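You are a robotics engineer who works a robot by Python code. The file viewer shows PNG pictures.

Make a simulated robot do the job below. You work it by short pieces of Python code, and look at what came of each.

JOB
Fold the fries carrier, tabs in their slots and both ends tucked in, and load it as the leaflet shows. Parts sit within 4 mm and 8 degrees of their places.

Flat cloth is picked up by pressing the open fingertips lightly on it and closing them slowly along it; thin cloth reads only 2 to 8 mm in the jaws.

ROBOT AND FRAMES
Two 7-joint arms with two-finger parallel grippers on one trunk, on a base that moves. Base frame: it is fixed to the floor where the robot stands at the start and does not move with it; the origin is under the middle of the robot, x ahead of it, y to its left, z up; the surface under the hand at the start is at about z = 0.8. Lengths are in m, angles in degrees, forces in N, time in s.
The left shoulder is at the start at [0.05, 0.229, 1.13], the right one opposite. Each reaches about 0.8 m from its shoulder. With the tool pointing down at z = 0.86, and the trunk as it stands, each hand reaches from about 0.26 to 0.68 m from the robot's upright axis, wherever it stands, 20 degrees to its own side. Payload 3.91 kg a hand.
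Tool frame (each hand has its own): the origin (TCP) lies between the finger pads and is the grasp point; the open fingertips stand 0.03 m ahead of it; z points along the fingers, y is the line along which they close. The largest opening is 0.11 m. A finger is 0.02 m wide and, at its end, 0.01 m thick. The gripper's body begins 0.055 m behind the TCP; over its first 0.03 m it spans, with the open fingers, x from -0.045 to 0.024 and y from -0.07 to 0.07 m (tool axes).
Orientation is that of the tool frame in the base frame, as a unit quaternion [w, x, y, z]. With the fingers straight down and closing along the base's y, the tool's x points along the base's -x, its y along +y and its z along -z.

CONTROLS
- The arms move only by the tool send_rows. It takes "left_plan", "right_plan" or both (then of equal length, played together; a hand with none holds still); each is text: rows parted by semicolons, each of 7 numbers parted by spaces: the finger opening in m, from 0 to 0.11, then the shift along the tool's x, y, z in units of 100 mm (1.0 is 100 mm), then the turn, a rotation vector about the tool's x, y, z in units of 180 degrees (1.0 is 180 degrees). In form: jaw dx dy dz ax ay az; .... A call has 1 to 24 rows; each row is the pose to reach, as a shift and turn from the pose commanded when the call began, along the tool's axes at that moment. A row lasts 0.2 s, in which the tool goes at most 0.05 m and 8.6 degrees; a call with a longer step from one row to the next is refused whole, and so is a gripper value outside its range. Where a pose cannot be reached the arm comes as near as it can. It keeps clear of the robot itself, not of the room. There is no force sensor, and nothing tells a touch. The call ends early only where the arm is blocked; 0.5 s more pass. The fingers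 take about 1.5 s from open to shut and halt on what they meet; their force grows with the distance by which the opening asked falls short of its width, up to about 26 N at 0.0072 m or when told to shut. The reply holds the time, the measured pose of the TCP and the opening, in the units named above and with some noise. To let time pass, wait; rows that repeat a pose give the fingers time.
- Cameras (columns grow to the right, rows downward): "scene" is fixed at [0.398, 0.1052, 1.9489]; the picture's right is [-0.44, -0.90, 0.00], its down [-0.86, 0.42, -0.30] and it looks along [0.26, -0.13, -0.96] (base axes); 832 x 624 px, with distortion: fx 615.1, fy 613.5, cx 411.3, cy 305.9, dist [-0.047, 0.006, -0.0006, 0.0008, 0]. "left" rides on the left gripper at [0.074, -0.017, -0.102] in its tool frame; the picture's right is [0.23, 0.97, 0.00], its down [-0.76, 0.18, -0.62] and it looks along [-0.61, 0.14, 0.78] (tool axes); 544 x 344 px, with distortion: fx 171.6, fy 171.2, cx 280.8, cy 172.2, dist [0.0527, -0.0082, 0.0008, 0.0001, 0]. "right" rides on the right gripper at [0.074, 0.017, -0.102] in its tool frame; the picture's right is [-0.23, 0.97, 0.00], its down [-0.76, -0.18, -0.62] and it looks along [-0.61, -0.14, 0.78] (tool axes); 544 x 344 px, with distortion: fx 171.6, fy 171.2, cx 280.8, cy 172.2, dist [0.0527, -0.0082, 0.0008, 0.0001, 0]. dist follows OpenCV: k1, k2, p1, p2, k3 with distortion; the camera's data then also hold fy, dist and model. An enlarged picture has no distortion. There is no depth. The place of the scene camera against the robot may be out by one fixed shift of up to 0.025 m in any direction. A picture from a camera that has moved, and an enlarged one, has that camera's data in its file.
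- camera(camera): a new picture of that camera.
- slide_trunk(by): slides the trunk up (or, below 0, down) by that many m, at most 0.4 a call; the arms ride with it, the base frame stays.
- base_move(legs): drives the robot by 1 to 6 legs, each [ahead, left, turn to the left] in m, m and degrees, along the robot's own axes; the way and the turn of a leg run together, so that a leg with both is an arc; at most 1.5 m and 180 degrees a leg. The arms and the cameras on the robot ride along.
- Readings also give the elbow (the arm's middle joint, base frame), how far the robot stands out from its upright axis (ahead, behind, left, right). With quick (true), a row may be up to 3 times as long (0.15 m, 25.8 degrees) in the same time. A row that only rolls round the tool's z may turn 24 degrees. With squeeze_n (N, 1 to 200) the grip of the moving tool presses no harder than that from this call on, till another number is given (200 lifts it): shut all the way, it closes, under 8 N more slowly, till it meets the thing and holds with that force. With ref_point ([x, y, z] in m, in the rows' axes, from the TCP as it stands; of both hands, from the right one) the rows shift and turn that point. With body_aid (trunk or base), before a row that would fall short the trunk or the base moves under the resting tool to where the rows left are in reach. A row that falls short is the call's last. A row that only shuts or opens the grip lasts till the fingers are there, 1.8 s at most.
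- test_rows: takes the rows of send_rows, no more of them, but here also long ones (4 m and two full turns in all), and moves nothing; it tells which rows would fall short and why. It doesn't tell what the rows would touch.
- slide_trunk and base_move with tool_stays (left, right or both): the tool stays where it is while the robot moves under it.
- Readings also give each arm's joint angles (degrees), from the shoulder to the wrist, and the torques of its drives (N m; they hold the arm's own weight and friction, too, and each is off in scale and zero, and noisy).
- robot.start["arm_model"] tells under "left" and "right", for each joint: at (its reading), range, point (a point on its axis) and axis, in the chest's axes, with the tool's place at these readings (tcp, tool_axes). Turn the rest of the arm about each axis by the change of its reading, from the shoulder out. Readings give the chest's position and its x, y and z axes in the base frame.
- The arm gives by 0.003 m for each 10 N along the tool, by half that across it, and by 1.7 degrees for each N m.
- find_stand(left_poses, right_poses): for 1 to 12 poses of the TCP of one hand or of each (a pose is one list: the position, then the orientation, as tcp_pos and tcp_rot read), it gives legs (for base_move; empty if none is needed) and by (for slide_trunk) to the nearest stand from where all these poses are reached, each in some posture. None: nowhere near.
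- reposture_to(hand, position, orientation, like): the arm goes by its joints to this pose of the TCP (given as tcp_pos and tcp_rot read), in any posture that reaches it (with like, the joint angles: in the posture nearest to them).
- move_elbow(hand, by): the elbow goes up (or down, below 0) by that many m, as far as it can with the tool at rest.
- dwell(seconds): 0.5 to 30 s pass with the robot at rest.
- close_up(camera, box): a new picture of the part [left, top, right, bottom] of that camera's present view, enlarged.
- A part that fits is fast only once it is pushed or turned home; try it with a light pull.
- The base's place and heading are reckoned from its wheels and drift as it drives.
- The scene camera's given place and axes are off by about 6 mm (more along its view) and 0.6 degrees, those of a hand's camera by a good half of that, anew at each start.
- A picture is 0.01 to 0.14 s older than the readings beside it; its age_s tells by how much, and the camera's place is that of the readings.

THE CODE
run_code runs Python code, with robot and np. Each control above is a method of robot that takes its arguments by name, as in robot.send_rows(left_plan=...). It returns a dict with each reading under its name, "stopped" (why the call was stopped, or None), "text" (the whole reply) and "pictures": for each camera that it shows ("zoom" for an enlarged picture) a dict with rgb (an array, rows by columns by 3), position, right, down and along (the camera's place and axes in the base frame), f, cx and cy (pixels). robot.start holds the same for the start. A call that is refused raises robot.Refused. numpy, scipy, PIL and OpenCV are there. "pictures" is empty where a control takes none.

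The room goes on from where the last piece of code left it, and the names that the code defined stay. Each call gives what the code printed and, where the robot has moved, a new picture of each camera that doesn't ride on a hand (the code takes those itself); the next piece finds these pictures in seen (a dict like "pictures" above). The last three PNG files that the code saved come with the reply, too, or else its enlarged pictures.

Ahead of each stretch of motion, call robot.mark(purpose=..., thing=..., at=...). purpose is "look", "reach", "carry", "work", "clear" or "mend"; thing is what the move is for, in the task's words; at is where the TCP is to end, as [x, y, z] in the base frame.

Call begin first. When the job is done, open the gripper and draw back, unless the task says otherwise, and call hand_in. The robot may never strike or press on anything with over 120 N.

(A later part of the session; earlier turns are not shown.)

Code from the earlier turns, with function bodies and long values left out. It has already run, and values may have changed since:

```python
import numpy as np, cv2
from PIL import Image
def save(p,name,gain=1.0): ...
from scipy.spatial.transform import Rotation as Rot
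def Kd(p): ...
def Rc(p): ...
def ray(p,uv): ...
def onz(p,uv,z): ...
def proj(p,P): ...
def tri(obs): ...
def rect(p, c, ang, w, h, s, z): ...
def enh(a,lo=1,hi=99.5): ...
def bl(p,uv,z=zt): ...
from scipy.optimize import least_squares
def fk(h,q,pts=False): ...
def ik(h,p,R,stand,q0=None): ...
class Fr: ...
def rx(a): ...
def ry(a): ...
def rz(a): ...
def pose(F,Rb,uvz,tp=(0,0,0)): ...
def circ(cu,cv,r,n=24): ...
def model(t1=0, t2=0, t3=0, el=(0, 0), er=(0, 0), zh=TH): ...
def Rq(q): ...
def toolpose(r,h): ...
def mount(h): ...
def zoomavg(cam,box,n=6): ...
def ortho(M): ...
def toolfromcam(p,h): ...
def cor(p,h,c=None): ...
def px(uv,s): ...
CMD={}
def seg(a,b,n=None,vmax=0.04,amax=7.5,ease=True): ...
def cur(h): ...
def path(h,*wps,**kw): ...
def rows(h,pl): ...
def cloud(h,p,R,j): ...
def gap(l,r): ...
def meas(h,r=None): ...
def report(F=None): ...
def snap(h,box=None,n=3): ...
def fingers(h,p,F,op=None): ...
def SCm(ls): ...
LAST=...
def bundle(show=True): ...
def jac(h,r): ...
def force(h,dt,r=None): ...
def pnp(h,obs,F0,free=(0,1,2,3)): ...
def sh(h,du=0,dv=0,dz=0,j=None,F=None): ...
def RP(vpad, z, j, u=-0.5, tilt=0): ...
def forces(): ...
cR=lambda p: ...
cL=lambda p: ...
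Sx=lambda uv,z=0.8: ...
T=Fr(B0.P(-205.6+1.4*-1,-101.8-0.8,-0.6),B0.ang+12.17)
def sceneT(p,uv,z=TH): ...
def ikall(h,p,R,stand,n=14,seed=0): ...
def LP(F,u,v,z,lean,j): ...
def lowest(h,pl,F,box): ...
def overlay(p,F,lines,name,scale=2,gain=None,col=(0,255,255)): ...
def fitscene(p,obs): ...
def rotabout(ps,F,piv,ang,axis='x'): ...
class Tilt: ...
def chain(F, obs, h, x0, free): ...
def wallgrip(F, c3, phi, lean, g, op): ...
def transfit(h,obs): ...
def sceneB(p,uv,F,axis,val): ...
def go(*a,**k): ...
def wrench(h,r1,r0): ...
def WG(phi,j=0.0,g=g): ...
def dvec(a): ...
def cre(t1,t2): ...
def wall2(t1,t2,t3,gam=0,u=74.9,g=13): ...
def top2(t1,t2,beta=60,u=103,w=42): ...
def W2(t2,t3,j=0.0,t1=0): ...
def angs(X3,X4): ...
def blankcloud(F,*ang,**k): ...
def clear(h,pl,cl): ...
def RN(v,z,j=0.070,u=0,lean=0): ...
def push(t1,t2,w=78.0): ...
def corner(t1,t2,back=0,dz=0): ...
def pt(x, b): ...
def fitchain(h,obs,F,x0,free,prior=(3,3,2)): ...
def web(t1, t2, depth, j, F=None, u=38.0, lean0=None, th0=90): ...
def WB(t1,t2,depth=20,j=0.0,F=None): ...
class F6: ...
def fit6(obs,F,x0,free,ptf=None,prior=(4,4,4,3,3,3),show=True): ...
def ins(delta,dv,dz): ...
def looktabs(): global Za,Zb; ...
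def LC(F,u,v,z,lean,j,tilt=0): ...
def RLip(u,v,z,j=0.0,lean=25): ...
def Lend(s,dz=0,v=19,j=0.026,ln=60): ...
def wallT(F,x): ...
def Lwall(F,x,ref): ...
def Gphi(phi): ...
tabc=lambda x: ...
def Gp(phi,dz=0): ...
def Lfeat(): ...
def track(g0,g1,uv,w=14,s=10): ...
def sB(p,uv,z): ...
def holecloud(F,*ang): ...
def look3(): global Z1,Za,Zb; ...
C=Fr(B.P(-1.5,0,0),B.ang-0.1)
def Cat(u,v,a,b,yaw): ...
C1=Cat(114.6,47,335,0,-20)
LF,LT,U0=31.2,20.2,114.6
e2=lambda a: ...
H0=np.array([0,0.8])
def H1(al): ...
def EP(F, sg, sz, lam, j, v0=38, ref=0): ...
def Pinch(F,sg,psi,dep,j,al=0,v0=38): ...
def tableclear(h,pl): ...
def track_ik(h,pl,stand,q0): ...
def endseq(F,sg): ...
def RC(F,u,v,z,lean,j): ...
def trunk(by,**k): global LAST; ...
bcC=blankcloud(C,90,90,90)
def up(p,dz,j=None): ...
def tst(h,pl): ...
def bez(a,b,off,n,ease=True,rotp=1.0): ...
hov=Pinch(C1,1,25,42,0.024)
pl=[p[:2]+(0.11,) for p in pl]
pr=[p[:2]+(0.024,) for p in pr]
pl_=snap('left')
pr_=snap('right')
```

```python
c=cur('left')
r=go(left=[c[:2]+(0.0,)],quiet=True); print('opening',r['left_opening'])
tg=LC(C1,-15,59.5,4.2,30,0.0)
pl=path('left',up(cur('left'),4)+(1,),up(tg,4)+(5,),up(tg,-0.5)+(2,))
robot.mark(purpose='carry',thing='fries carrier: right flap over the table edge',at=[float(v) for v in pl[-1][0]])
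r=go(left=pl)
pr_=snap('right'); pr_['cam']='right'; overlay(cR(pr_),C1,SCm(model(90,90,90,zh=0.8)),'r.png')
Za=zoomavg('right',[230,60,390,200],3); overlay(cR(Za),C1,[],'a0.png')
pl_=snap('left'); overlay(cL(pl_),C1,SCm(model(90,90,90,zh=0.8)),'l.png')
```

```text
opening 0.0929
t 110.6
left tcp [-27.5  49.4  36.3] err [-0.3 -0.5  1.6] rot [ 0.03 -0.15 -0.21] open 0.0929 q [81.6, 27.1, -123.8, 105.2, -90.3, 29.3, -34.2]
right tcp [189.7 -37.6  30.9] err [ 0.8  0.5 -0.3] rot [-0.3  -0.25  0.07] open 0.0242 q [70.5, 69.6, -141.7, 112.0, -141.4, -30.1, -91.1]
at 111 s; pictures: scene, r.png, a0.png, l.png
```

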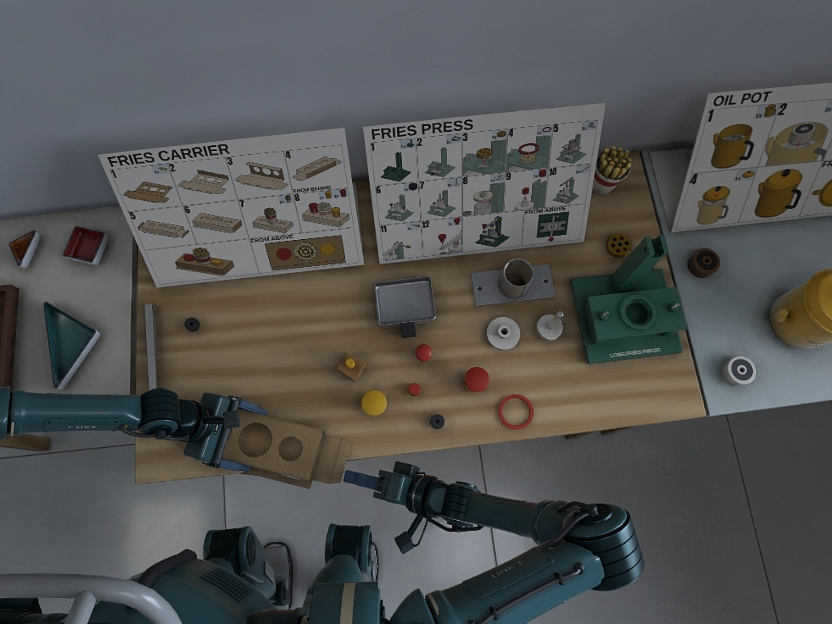

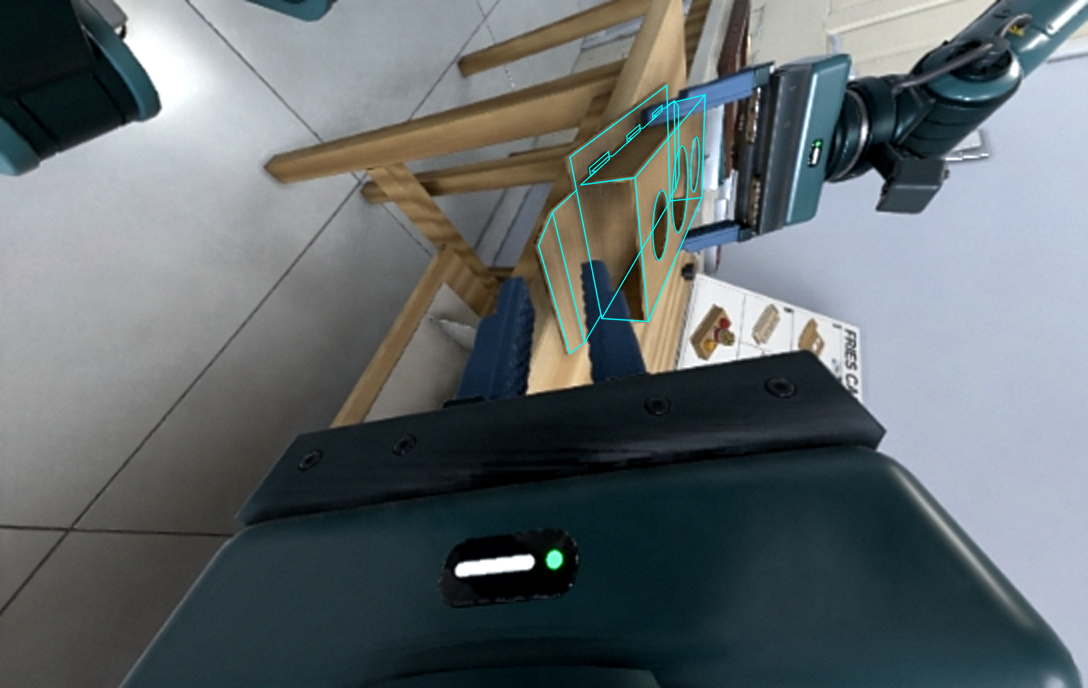

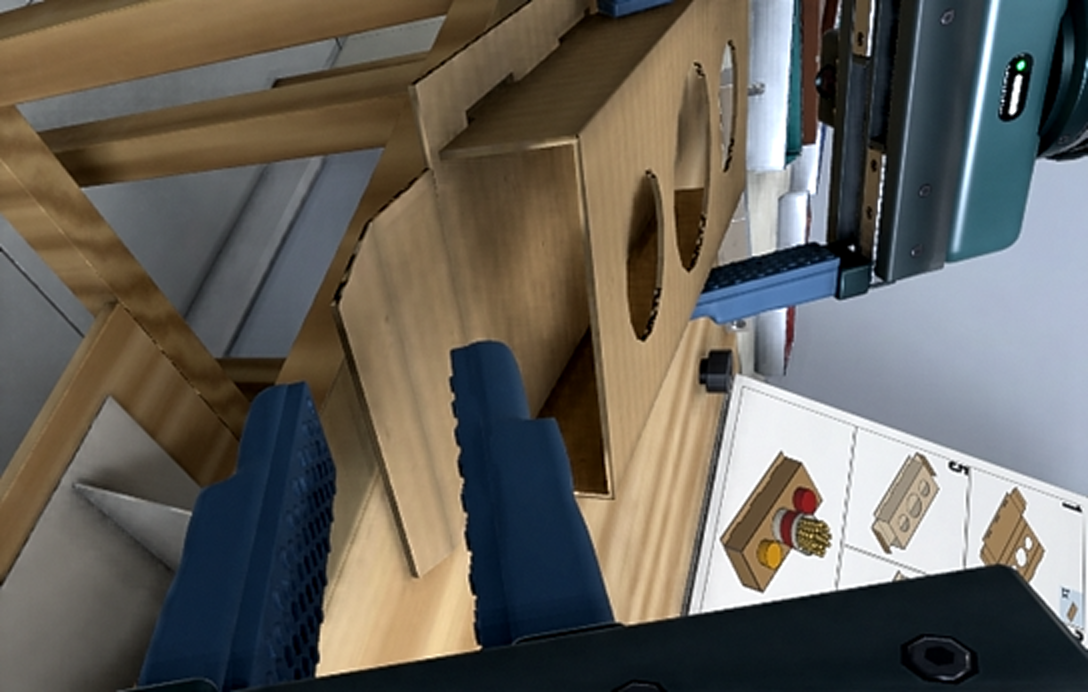

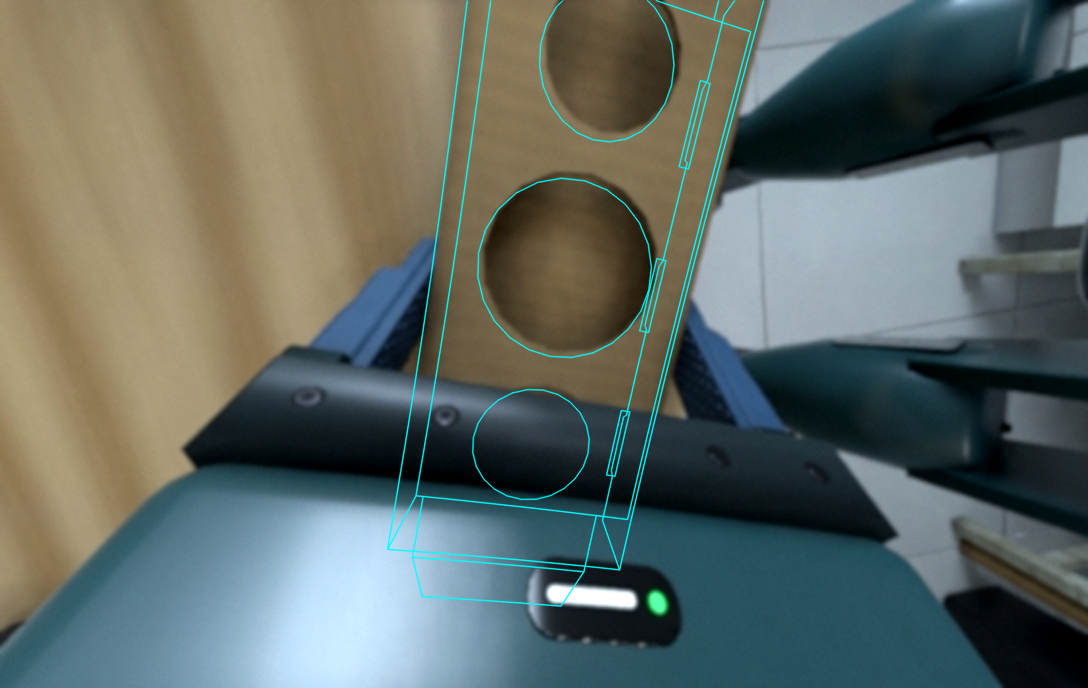

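```python
obs=[(Za,px((416,85),2),(0,113,0)),(Za,px((430,170),2),(0,113.2,16.6)),(Za,px((372,221),2),(0,144,16.6)),(Za,px((339,303),2),(0,164,24.6)),(Za,px((419,576),2),(0,164,93.6)),
     (Za,px((579,139),2),(2,113,90.4)),(Za,px((613,495),2),(2,113,0))]
x,E1=fit6(obs,C1,[90,90,90],[],prior=(4,4,4,1,1,2))
overlay(cR(Za),E1,SCm(model(90,90,90,zh=0.8)),'a0.png')
print('H0 in C1',C1.inv(E1.P(114.6,38,0.8)),'H1',C1.inv(E1.P(145.8,38,0.8)),'top edge',C1.inv(E1.P(114.4,38,35)))
tp,tR=toolfromcam(cR(Za),'right'); print('tool meas vs cmd',C1.inv(tp),C1.inv(CMD['right'][0]))
```

```text
res [-0.3  1.2  0.8 -0.8  0.5  0.2 -0.2  0.4 -1.1 -0.  -0.1 -0.9  0.4 -0.1  0.3  0.1 -0.8 -0.2 -0.9 -0.1] 
sd [0.73 0.87 0.96 0.28 0.44 0.33] 
shift [ 1.4  0.3 -3.3 -0.2 -0.9 -0.3]
H0 in C1 [116.0989  37.7831  -0.919 ] H1 [147.2952  37.6433  -0.453 ] top edge [115.3886  37.8813  33.2741]
tool meas vs cmd [215.0651  37.5733  33.9739] [211.0542  38.      31.2285]
at 111 s; pictures: a0.png
```

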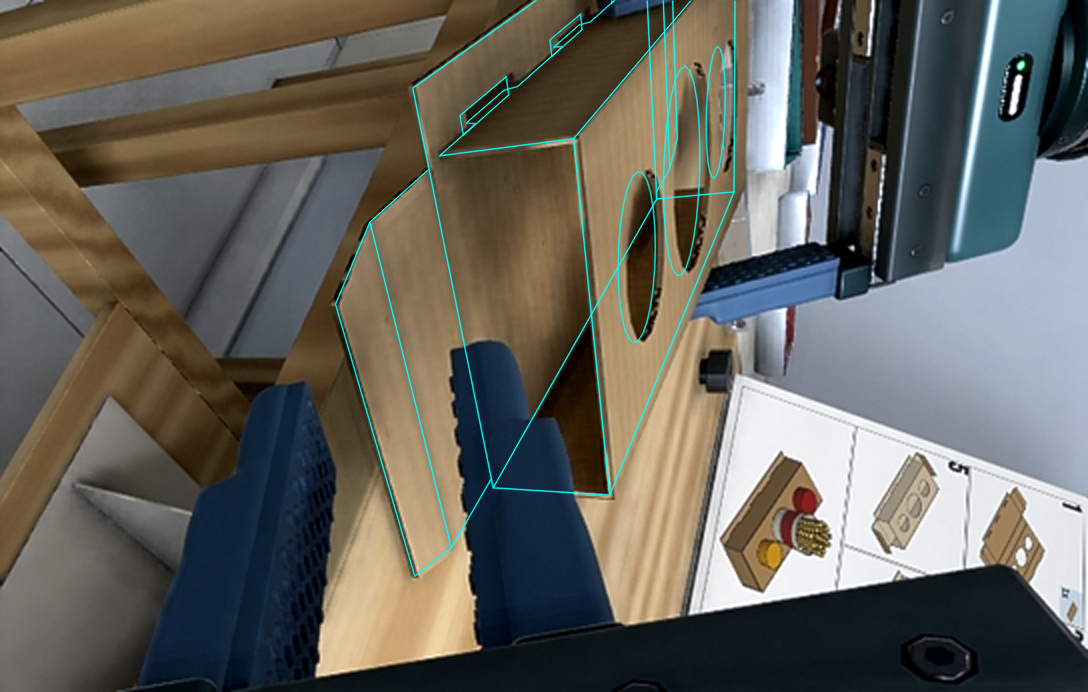

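```python
x,E1=fit6(obs,C1,[90,90,90],[],prior=(4,4,4,0.3,0.2,1))
print('H0 in C1',C1.inv(E1.P(114.6,38,0.8)),'H1',C1.inv(E1.P(145.8,38,0.8)),'top edge',C1.inv(E1.P(114.4,38,35)))
report(C1)
def Vb(al,be,lam,j):
    # lower fingertip's inner edge such that both fingers touch flap and tuck (card half thickness 0.8)
    ax=180+(90-lam); a=np.radians((180+al)-ax); b=np.radians(ax-(al+be))
    if a>=0: D=(j*1000-0.8/np.cos(a)-0.8/np.cos(b))/(np.tan(a)+np.tan(b)); lo=-(D*np.tan(a)+0.8/np.cos(a))
    else: lo=-0.9; D=(j*1000-0.9-0.8/np.cos(b))/np.tan(b)
    return H1(al)+D*e2(ax)+lo*e2(ax-90),D,D/np.cos(b),D/np.cos(max(a,0))
def draw(states,name='sv.png',S=5):
    W,Hh=420,380; ims=[]
    for al,be,lo,lam,j in states:
        im=np.full((Hh,W,3),255,np.uint8); f=lambda p:(int((p[0]+18)*S),int(Hh-(p[1]+18)*S))
        cv2.line(im,f((-18,0.8)),f(H0),(150,100,40),8); cv2.line(im,f((-18,35)),f((-1,35)),(150,100,40),8)
        t=H1(al)+LT*e2(al+be); cv2.line(im,f(H0),f(H1(al)),(200,140,60),8); cv2.line(im,f(H1(al)),f(t),(200,140,60),8)
        bk=e2(90-lam); la=e2(180-lam)
        for base,sg in((np.array(lo),-1),(np.array(lo)+la*j*1000,1)):
            P=[base,base+sg*10*la,base+sg*10*la+22*bk,base+sg*15*la+22*bk,base+sg*16*la+60*bk,base+60*bk]
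            cv2.polylines(im,[np.array([f(p) for p in P])],True,(0,0,200),1,cv2.LINE_AA)
        cv2.putText(im,f'{al} {be}',(5,15),0,0.5,(0,0,0)); ims.append(im)
    while len(ims)%3: ims.append(np.full((Hh,W,3),255,np.uint8))
    Image.fromarray(np.vstack([np.hstack(ims[i:i+3]) for i in range(0,len(ims),3)])).save(name)
J=0.013
st=[]
for al,be in [(3,122),(15,118),(30,116),(45,115),(53,115),(62,114)]:
    lo,D,d1,d2=Vb(al,be,65,J); print(al,be,np.round(lo,1),round(D,1),round(d1,1),round(d2,1)); st.append((al,be,lo,65,J))
draw(st)
```

```text
res [ 0.2  1.3  1.3 -0.9  0.2  0.4 -1.   0.5 -1.3 -0.6 -0.1 -0.8  1.  -0.2  0.2  0.  -0.5 -0.1 -0.7 -0.1] 
sd [0.67 0.78 0.53 0.21 0.18 0.29] 
shift [ 1.   0.2 -1.9 -0.  -0.1 -0.1]
H0 in C1 [115.6667  37.9042  -0.8463] H1 [146.8665  37.8255  -0.7651] top edge [115.3777  37.9195  33.3531]
left tcp [-21.5  58.9  36.3] err [-0.1 -0.6  1.6] rot [ 0.08 -0.14 -0.21] open 0.0929 q [81.6, 27.1, -123.8, 105.2, -90.3, 29.3, -34.2]
right tcp [211.6  38.7  30.9] err [ 0.6  0.7 -0.3] rot [-0.21 -0.33  0.07] open 0.0242 q [70.5, 69.6, -141.7, 112.0, -141.4, -30.1, -91.1]
3 122 [30.3  1.1] 1.3 7.6 1.3
15 118 [27.7  6.8] 3.1 10.0 3.1
30 116 [22.1 12.6] 6.1 11.8 6.1
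45 115 [16.3 16. ] 8.1 11.4 8.6
53 115 [13.3 17.1] 8.6 10.8 9.8
62 114 [10.1 18.1] 8.5 9.7 10.6
at 111 s; pictures: sv.png
```

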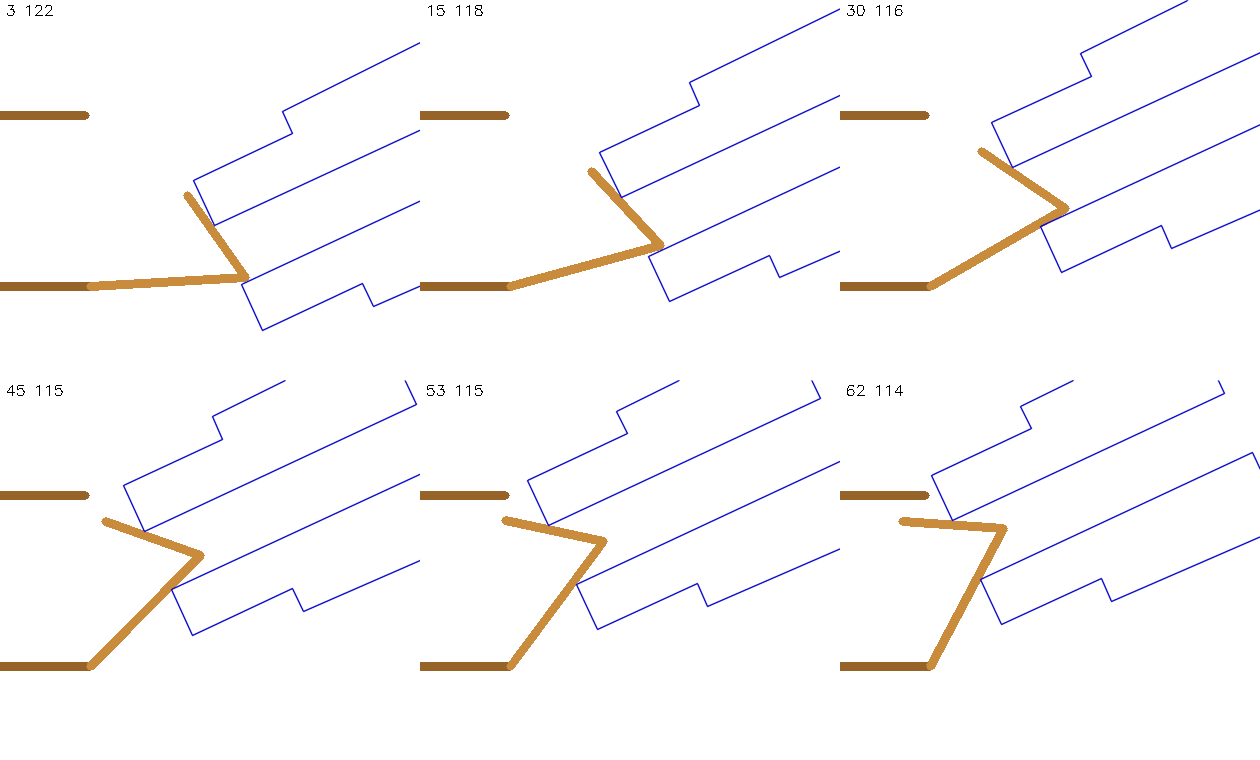

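```python
ER=Fr(C1.P(0.9,0,-1.4),C1.ang)
def ease(n):
    w=np.ones(n); w[0]=w[-1]=0.5; return np.cumsum(w)/w.sum()
pr=path('right',Pinch(ER,1,25,5.5,0.024,al=1)+(4,))
robot.mark(purpose='reach',thing='right tuck of the fries carrier',at=[float(v) for v in pr[-1][0]])
fold=[Pinch(ER,1,25+72*k,5.5,0.0,al=1+2*k) for k in ease(10)]
print(tst('right',pr+fold), tableclear('right',pr+fold))
r=go(right=pr+[pr[-1][:2]+(0.0,)],quiet=True); report(ER)
Za=zoomavg('right',[230,60,390,200],3); overlay(cR(Za),ER,SCm(model(90,90,90,er=(1,24),zh=0.8)),'a0.png')
```

```text
every row is in reach 8.293001918640758
left tcp [-22.4  58.7  37.6] err [-0.2 -0.8  1.5] rot [ 0.08 -0.14 -0.21] open 0.0929 q [81.9, 27.2, -123.7, 105.5, -90.3, 29.4, -33.9]
right tcp [177.5  37.4  16.7] err [-0.5 -0.6  0.4] rot [-0.04 -0.16  0.21] open 0.0009 q [60.4, 65.5, -130.4, 110.9, -137.5, -25.7, -94.6]
at 113 s; pictures: scene, a0.png
```

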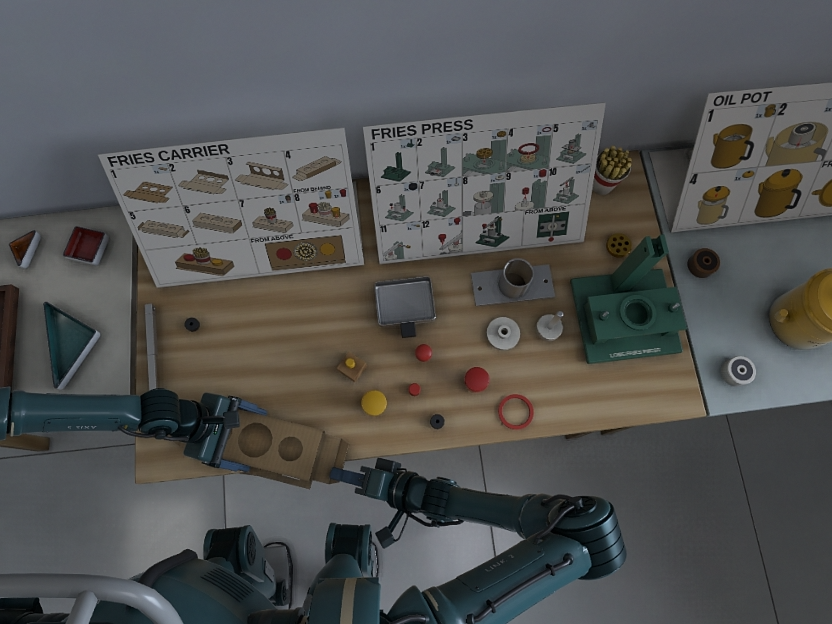

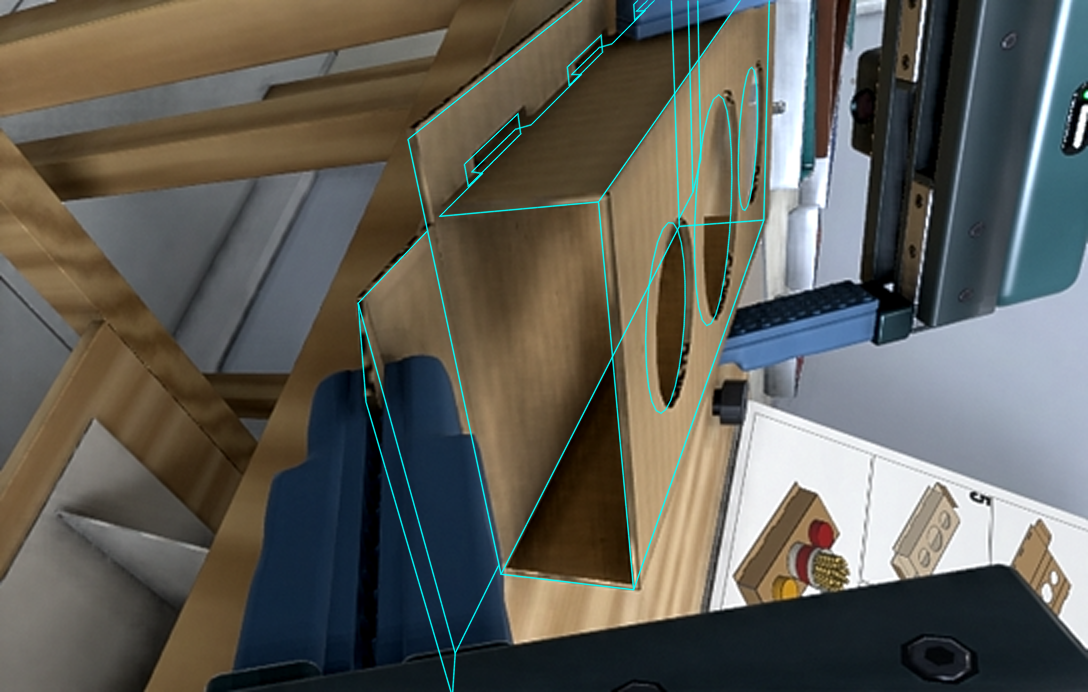

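```python
robot.mark(purpose='work',thing='fold the right tuck up',at=[float(v) for v in fold[-1][0]])
r=go(right=fold,quiet=True); report(ER)
Za=zoomavg('right',[200,60,400,210],3); overlay(cR(Za),ER,SCm(model(90,90,90,er=(3,94),zh=0.8)),'a0.png')
pl_=snap('left'); overlay(cL(pl_),C1,[],'l.png')
```

```text
left tcp [-22.1  60.2  35.9] err [ 0.1  0.7 -0.2] rot [ 0.08 -0.14 -0.21] open 0.0929 q [81.9, 27.3, -123.6, 105.5, -89.9, 29.6, -34.4]
right tcp [143.   38.5  38.1] err [1.6 0.5 0.4] rot [ 0.06 -0.29 -0.08] open 0.0009 q [62.0, 37.7, -103.4, 123.7, -123.9, 85.6, -72.3]
at 115 s; pictures: scene, a0.png, l.png
```

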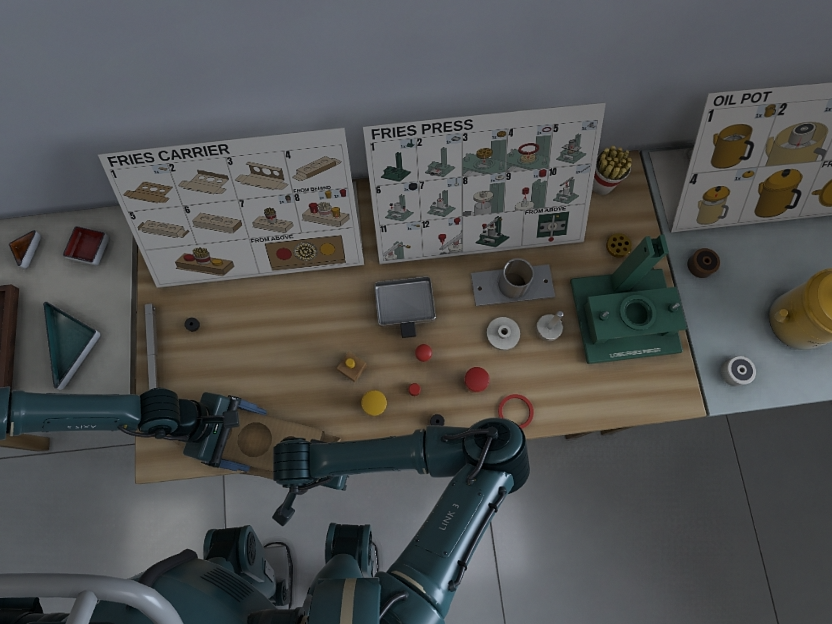

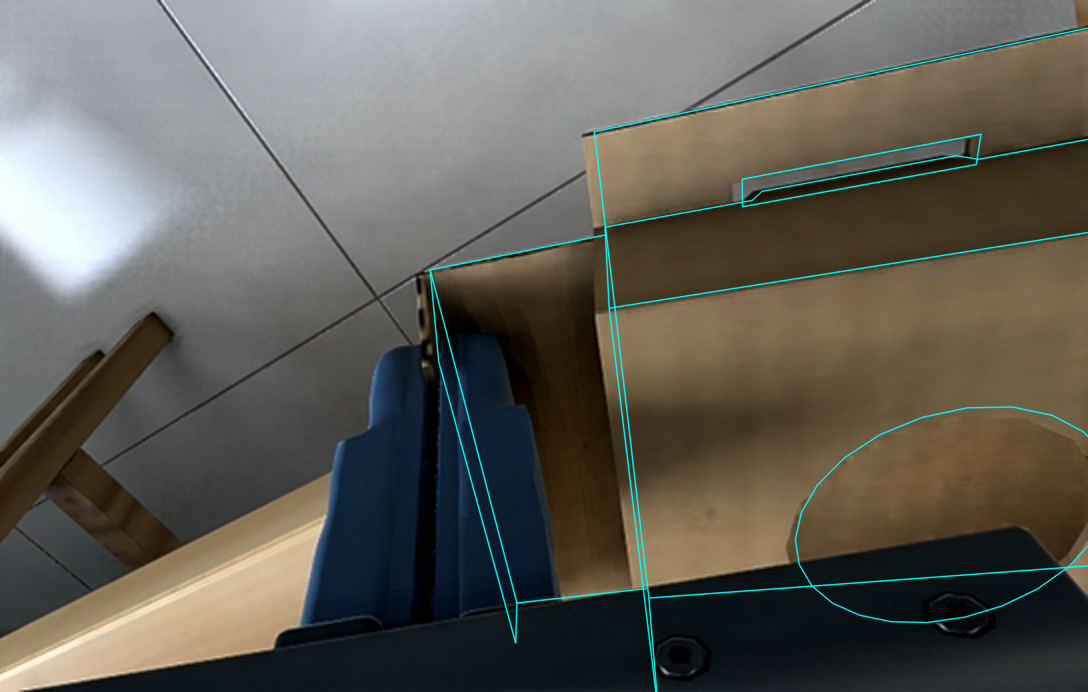

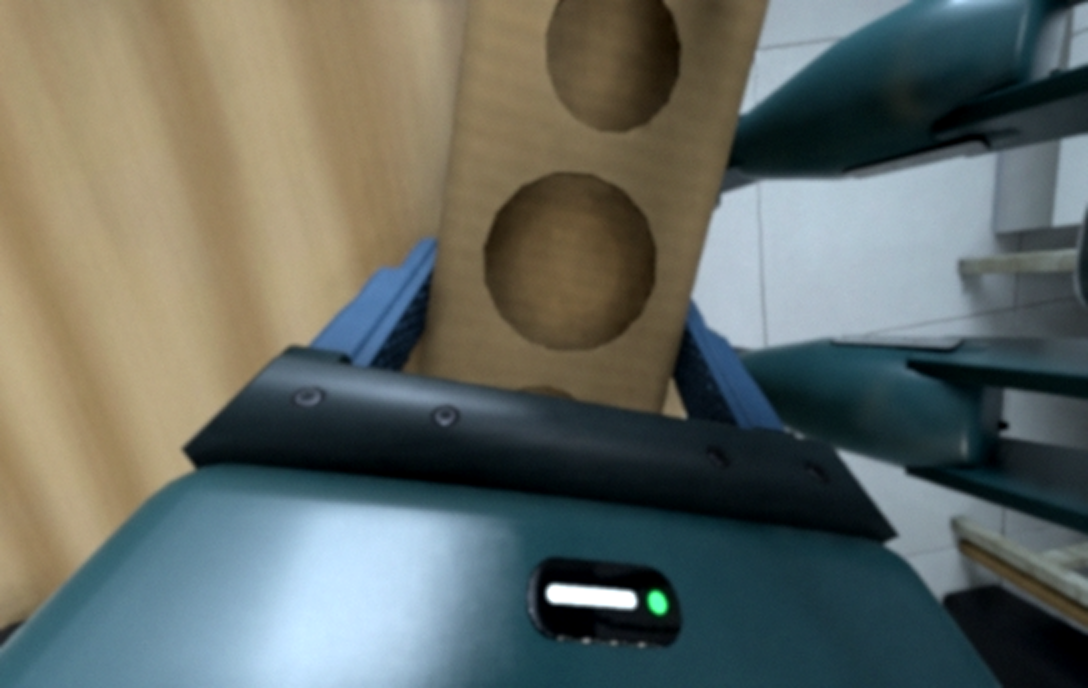

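```python
J=0.014; LAM=72
def backpath(F,sg):
    pl=[Pinch(F,sg,97,5.5,J,al=3)]
    for psi,dep in [(95,14),(90,23),(82,27),(74,27),(66,27),(58,27),(50,27),(42,27),(34,27),(26,27),(21,27),(18,27)]:
        pl.append(Pinch(F,sg,psi,dep,J,al=3))
    return pl
pb=backpath(ER,1)
print(tst('right',pb+[EP(ER,1,(26,-2),LAM,J,ref=-1),EP(ER,1,(10,18),LAM,J,ref=-1),EP(ER,1,(-1,22),LAM,0.03,ref=-1)]),tableclear('right',pb+[EP(ER,1,(26,-2),LAM,J,ref=-1)]))
```

```text
every row is in reach 5.065054892253674
at 115 s; pictures: scene
```

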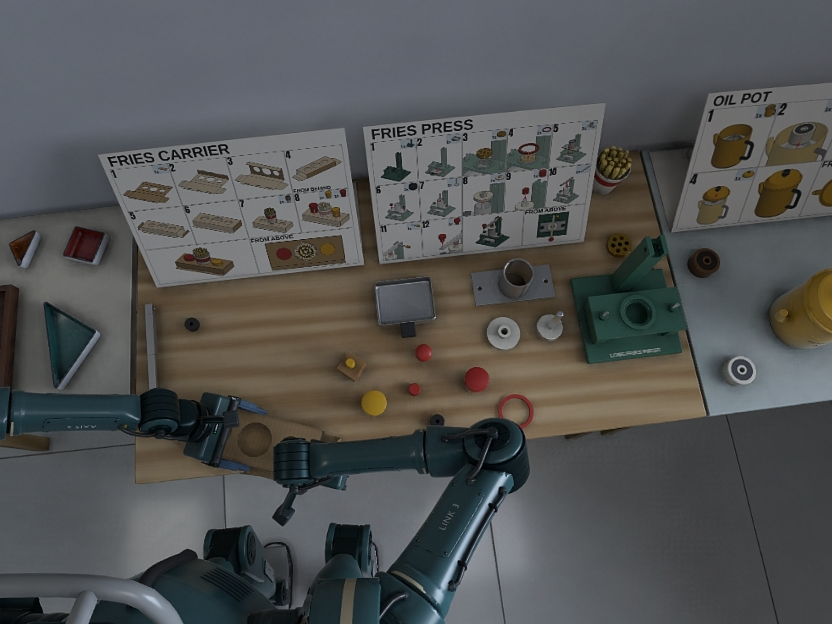

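```python
robot.mark(purpose='reach',thing='outside of the right tuck',at=[float(v) for v in pb[-1][0]])
r=go(right=pb,quiet=True); report(ER)
Za=zoomavg('right',[230,60,390,200],3); overlay(cR(Za),ER,[],'a0.png')
Zs=zoomavg('scene',[290,420,390,495],3); overlay(Zs,ER,[],'a1.png',scale=1)
```

```text
left tcp [-22.6  59.7  36.9] err [-0.4  0.2  0.8] rot [ 0.18 -0.18 -0.18] open 0.0929 q [81.6, 27.1, -123.8, 105.2, -90.5, 29.2, -34.0]
right tcp [199.1  36.9  19.1] err [-0.8 -1.1 -0.9] rot [-0.19 -0.16 -0.22] open 0.0141 q [62.1, 64.4, -137.4, 105.2, -137.9, -40.4, -94.7]
at 118 s; pictures: scene, a0.png, a1.png
```

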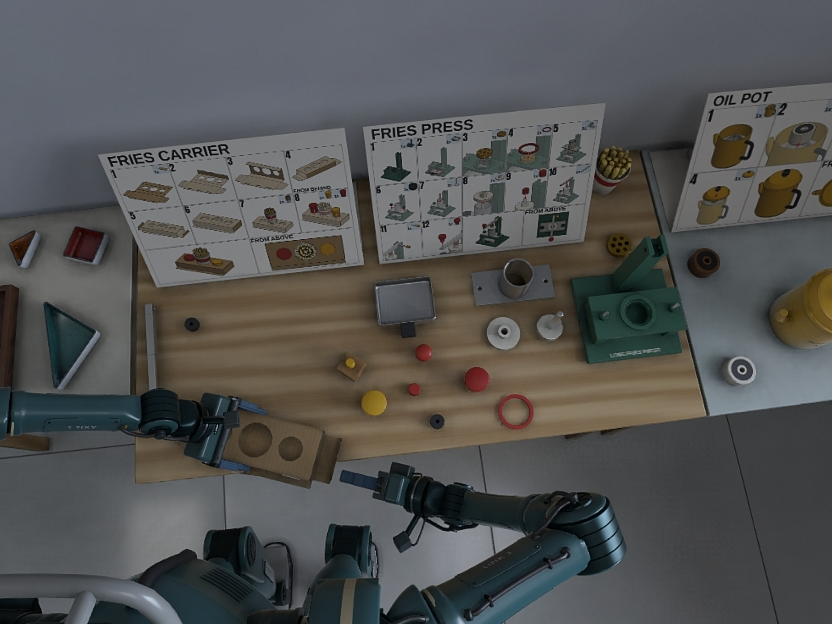

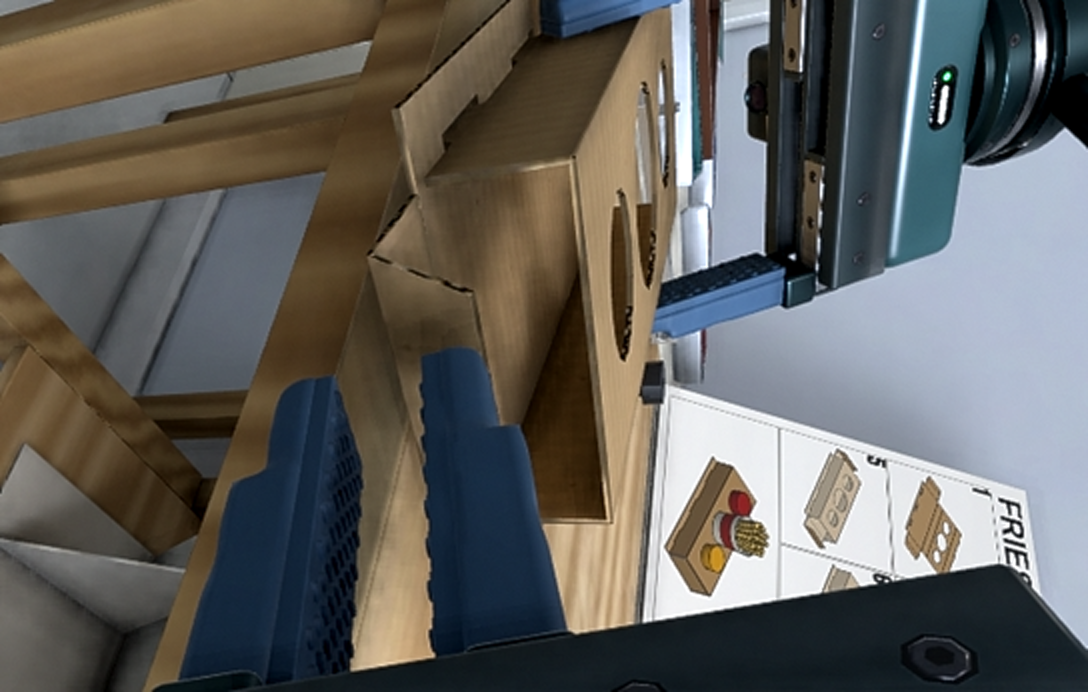

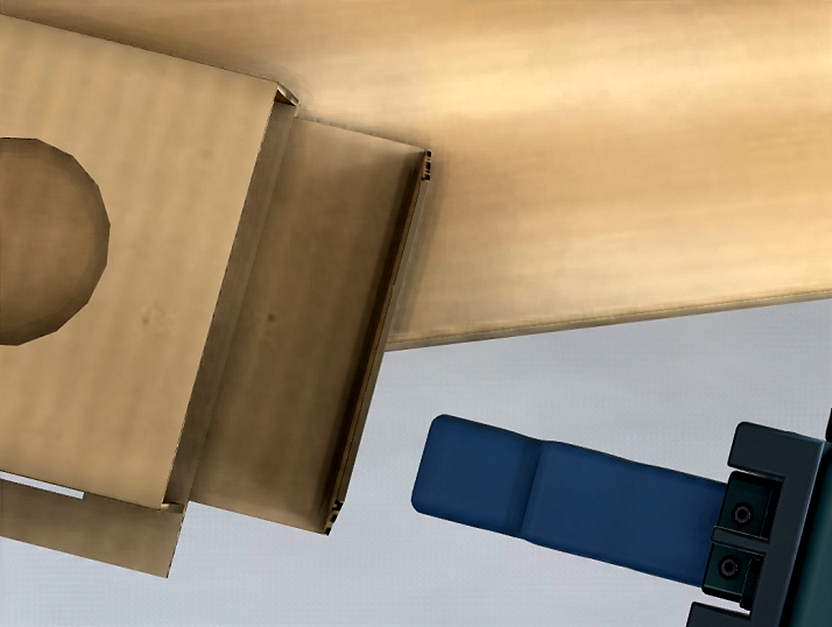

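```python
SQ=np.array([90.,90,90])
def pte(x,b):
    if b[0] in (0,1,2,3): return pt(SQ,b)
    sg=b[1]; off=b[4] if len(b)>4 else 0
    q=H0+b[2]*e2(x[0])+off*e2(x[0]+90) if b[0]=='f' else H1(x[0])+b[2]*e2(x[0]+x[1])+off*e2(x[0]+x[1]+90)
    return np.array([sg*(U0+q[0]),b[3],q[1]])
def fitE(obs,F,x0,free=(0,1),prior=(4,4,4,0.3,0.2,1)):
    o=[(p,uv,b) for p,uv,b in obs]
    for p,_,_ in o: p['w']=1
    def mk(y): x=np.array(x0,float); x[list(free)]+=y[6:]; return x
    def fr(y): return F6(F.P(*y[:3]),F.M@Rot.from_rotvec(np.radians(y[3:6])).as_matrix())
    def f(y):
        G=fr(y); x=mk(y)
        return np.concatenate([(proj(cor(p,p['cam']),G.P(*pte(x,b)))[0]-uv)/p['f']/0.002 for p,uv,b in o]+[y[:6]/np.array(prior)])
    s=least_squares(f,np.zeros(6+len(free)))
    print('res',np.round(s.fun,1),'\nsd',np.round(np.sqrt(np.diag(np.linalg.inv(s.jac.T@s.jac))),2),'angles',np.round(mk(s.x),1))
    return mk(s.x),fr(s.x)
def toolsz(h,F,sg,r=None):
    p,R=meas(h,r); j=(r or LAST)[h+'_opening']; out=[]
    for y in (-sg*j/2,sg*j/2):
        q=F.inv(p+R@np.array([0,y,0.03])); out.append(np.round([sg*q[0]-U0,q[2]],1))
    return out
obs=[(Za,px((399,109),2),(0,113,0)),(Za,px((413,194),2),('f',1,0,16.8)),(Za,px((372,256),2),('f',1,LF,16.8)),(Za,px((472,292),2),('t',1,LT,24.9)),
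     (Za,px((576,160),2),(2,113,90.4)),(Za,px((612,519),2),(2,113,0))]
xe,E2=fitE(obs,ER,[2,65]); print('H0 in ER',ER.inv(E2.P(U0,38,0.8)),'fingers lo,up',toolsz('right',E2,1))
overlay(cR(Za),E2,SCm(model(90,90,90,er=tuple(xe),zh=0.8)),'a0.png')
```

```text
res [ 0.1  0.9  0.3  0.7 -1.  -1.2  0.8  0.8 -0.4 -1.   0.2 -0.1 -0.2 -0.1  0.2 -0.6  0.1  0.3] 
sd [0.94 0.9  0.52 0.21 0.2  0.35 0.7  2.44] angles [ 1.7 77.7]
H0 in ER [113.6406  38.271    1.2531] fingers lo,up [array([59.2,  2.6]), array([54.8, 16. ])]
at 118 s; pictures: a0.png
```

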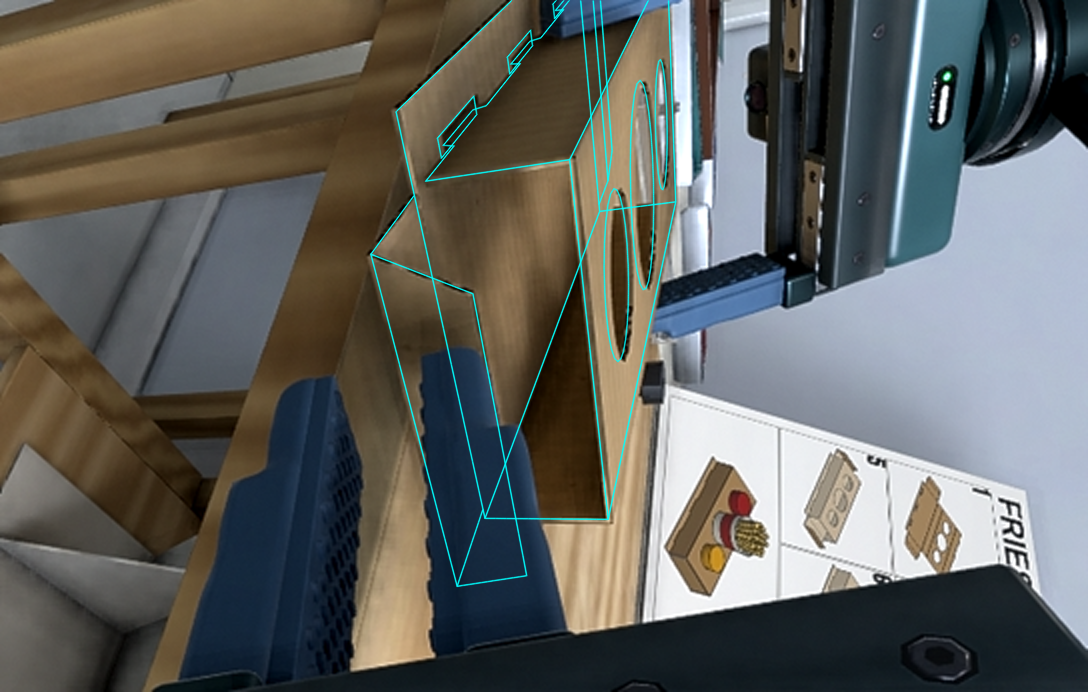

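```python
ER2=Fr(ER.P(-0.6,0,0.4),ER.ang)
def scoop(al,D,lam=72):
    ax=270-lam; a=np.radians(180+al-ax); lat=-(D*np.tan(a)+0.8/np.cos(a)) if a>0 else -0.9
    return H1(al)+D*e2(ax)+lat*e2(ax-90)
def scooppath(F,sg,aend=49):
    return [EP(F,sg,p,LAM,0.029,ref=-1) for p in [(52,0),(39,-2.5),(27.5,-3.2)]+[scoop(al,D) for al,D in((6,5),(18,5),(31,4.8),(42,4.3),(aend,4))]]
ps_=scooppath(ER2,1); print(tableclear('right',ps_),tst('right',ps_))
robot.mark(purpose='work',thing='fold the right end flap up',at=[float(v) for v in ps_[-1][0]])
r=go(right=ps_,quiet=True); report(ER2)
Za=zoomavg('right',[220,80,350,180],3); overlay(cR(Za),ER2,[],'a0.png')
Zs=zoomavg('scene',[290,420,390,495],3); overlay(Zs,ER,[],'a1.png',scale=1)
```

```text
4.580197745950375 every row is in reach
left tcp [-22.4  59.5  36.6] err [-0.7 -0.   0.9] rot [ 0.2  -0.2  -0.28] open 0.0929 q [81.8, 27.2, -123.7, 105.4, -90.2, 29.3, -34.3]
right tcp [155.5  38.3  42.3] err [-0.9  0.3 -0.7] rot [-0.26 -0.18 -0.31] open 0.0293 q [61.4, 63.8, -131.0, 112.1, -133.9, -31.1, -97.1]
at 121 s; pictures: scene, a0.png, a1.png
```

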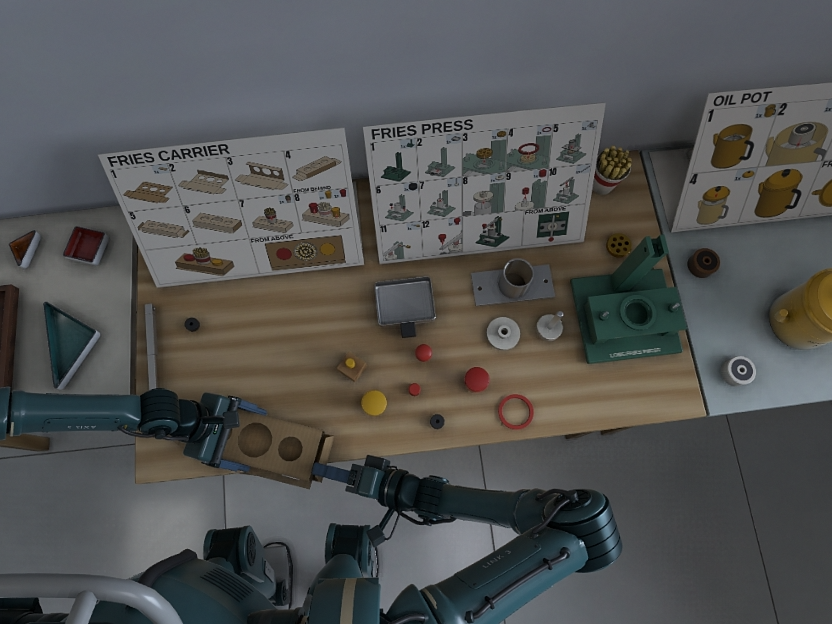

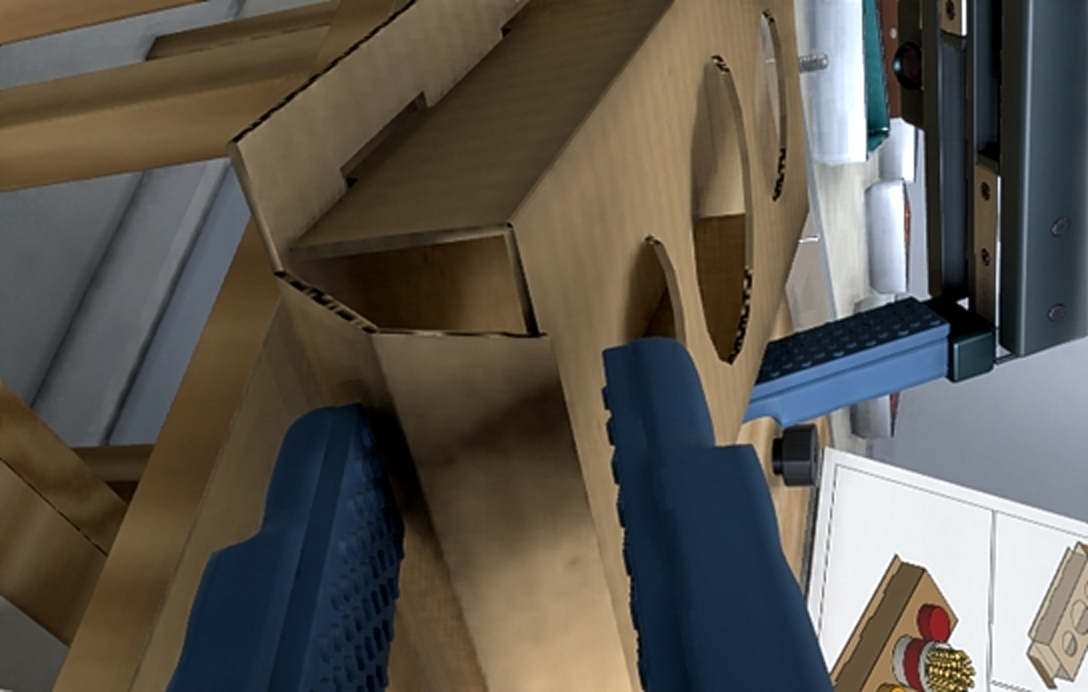

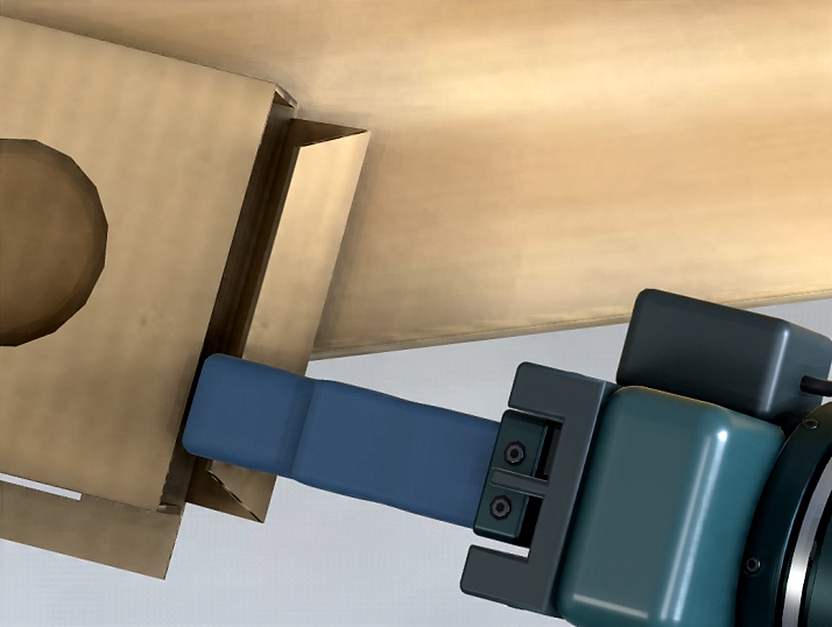

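```python
def fitES(obs,sobs,F,x0,sg,h,prior=(4,4,4,0.3,0.2,1),ws=0.25):
    def mk(y): return np.array(x0,float)+y[6:8]
    def fr(y): return F6(F.P(*y[:3]),F.M@Rot.from_rotvec(np.radians(y[3:6])).as_matrix())
    lines=[(F.inv(T.P(*sceneT(p,uv,0))),F.inv(T.P(*sceneT(p,uv,100)))) for p,uv,b in sobs]
    def f(y):
        G=fr(y); x=mk(y)
        r=[(proj(cor(p,p['cam']),G.P(*pte(x,b)))[0]-uv)/p['f']/0.002 for p,uv,b in obs]
        for (A,Bq),(p,uv,b) in zip(lines,sobs):
            m=rz(y[10])@pte(x,b); q=A+(Bq-A)*m[2]/100; r.append((q[:2]-m[:2]-y[8:10])/np.array([ws,2*ws]))
        return np.concatenate(r+[y[:6]/np.array(prior),y[8:10]/20,y[10:]/2])
    s=least_squares(f,np.zeros(11)); x=mk(s.x); G=fr(s.x)
    print('res',np.round(s.fun[:-9],1),'\nsd',np.round(np.sqrt(np.diag(np.linalg.inv(s.jac.T@s.jac)))[:8],2))
    q=F.inv(G.P(sg*U0,38,0.8)); tip=H1(x[0])+LT*e2(x.sum())
    print('angles',np.round(x,1),'tip',np.round(tip,1),'H0 offset s,z',np.round([sg*q[0]-U0,q[2]-0.8],1),'fingers lo,up',toolsz(h,G,sg))
    return x,G
obs=[(Za,px((238,141),2),(0,113,0)),(Za,px((279,274),2),('f',1,0,16.8)),(Za,px((374,331),2),('f',1,LF,16.8)),(Za,px((546,337),2),('t',1,LT,24.9)),(Za,px((513,225),2),(2,113,90.4))]
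sobs=[(Zs,(274,84),(2,113,0)),(Zs,(160,508),(2,113,90.4)),(Zs,(164,578),(0,113,0)),(Zs,(370,130),('t',1,0,102.5,-0.8)),(Zs,(263,521),('t',1,0,16.8,-0.8)),(Zs,(299,148),('t',1,LT,94.7,-0.8)),(Zs,(209,470),('t',1,LT,24.9,-0.8))]
xe,E3=fitES(obs,sobs,ER2,[49,78],1,'right')
```

```text
res [-0.1  1.6 -0.5 -0.9 -0.6 -0.4  1.  -0.6  0.2  0.2 -0.9  1.3  1.9  0.7 -0.3 -0.   0.1 -0.4 -1.   0.3  0.8 -1.3 -0.6 -0.6] 
sd [1.   1.32 0.73 0.25 0.19 0.67 0.37 1.04]
angles [49. 77.] tip [ 8.6 40.7] H0 offset s,z [ 0.1 -0.5] fingers lo,up [array([16.8, 19.5]), array([ 7.7, 47.3])]
at 121 s; pictures: none, as the robot has not moved
```

```python
LV=80; JV=0.017
def VP(F,sg,al,be,lam=None,j=None):
    lam=lam or LV; j=j or JV
    return EP(F,sg,Vb(al,be,lam,j)[0],lam,j,ref=-1)
# frame in command coordinates: fitted frame, less the contact offset and half of the tracking error
ER3=Fr(ER2.P(0.1-0.3+0.45,0,-0.5+0.35),ER2.ang)
lo0=scoop(49,4)
pv=[EP(ER2,1,lo0,76,0.029,ref=-1),EP(ER2,1,lo0,80,0.025,ref=-1),EP(ER2,1,lo0,80,0.021,ref=-1),VP(ER3,1,48.5,80),VP(ER3,1,48,91),VP(ER3,1,48,101)]
print(tst('right',pv),tableclear('right',pv))
robot.mark(purpose='work',thing='press the right tuck under the top',at=[float(v) for v in pv[-1][0]])
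r=go(right=pv,quiet=True); report(ER3)
def lookE(h,sbox=[290,420,390,495],box=[220,80,350,180]):
    global Za,Zs
    Za=zoomavg(h,box,3); overlay(cor(Za,h),C,[],'a0.png')
    Zs=zoomavg('scene',sbox,3); overlay(Zs,C,[],'a1.png',scale=1)
lookE('right')
```

```text
every row is in reach 0.0
left tcp [-22.7  59.7  36.7] err [-0.8  0.2  0.8] rot [ 0.18 -0.18 -0.18] open 0.0929 q [81.8, 27.2, -123.8, 105.4, -90.5, 29.3, -33.9]
right tcp [155.7  38.5  27.3] err [-0.4  0.5 -0.7] rot [0.04 0.02 0.09] open 0.0175 q [55.4, 58.8, -129.7, 103.1, -135.3, -44.6, -96.8]
at 122 s; pictures: scene, a0.png, a1.png
```

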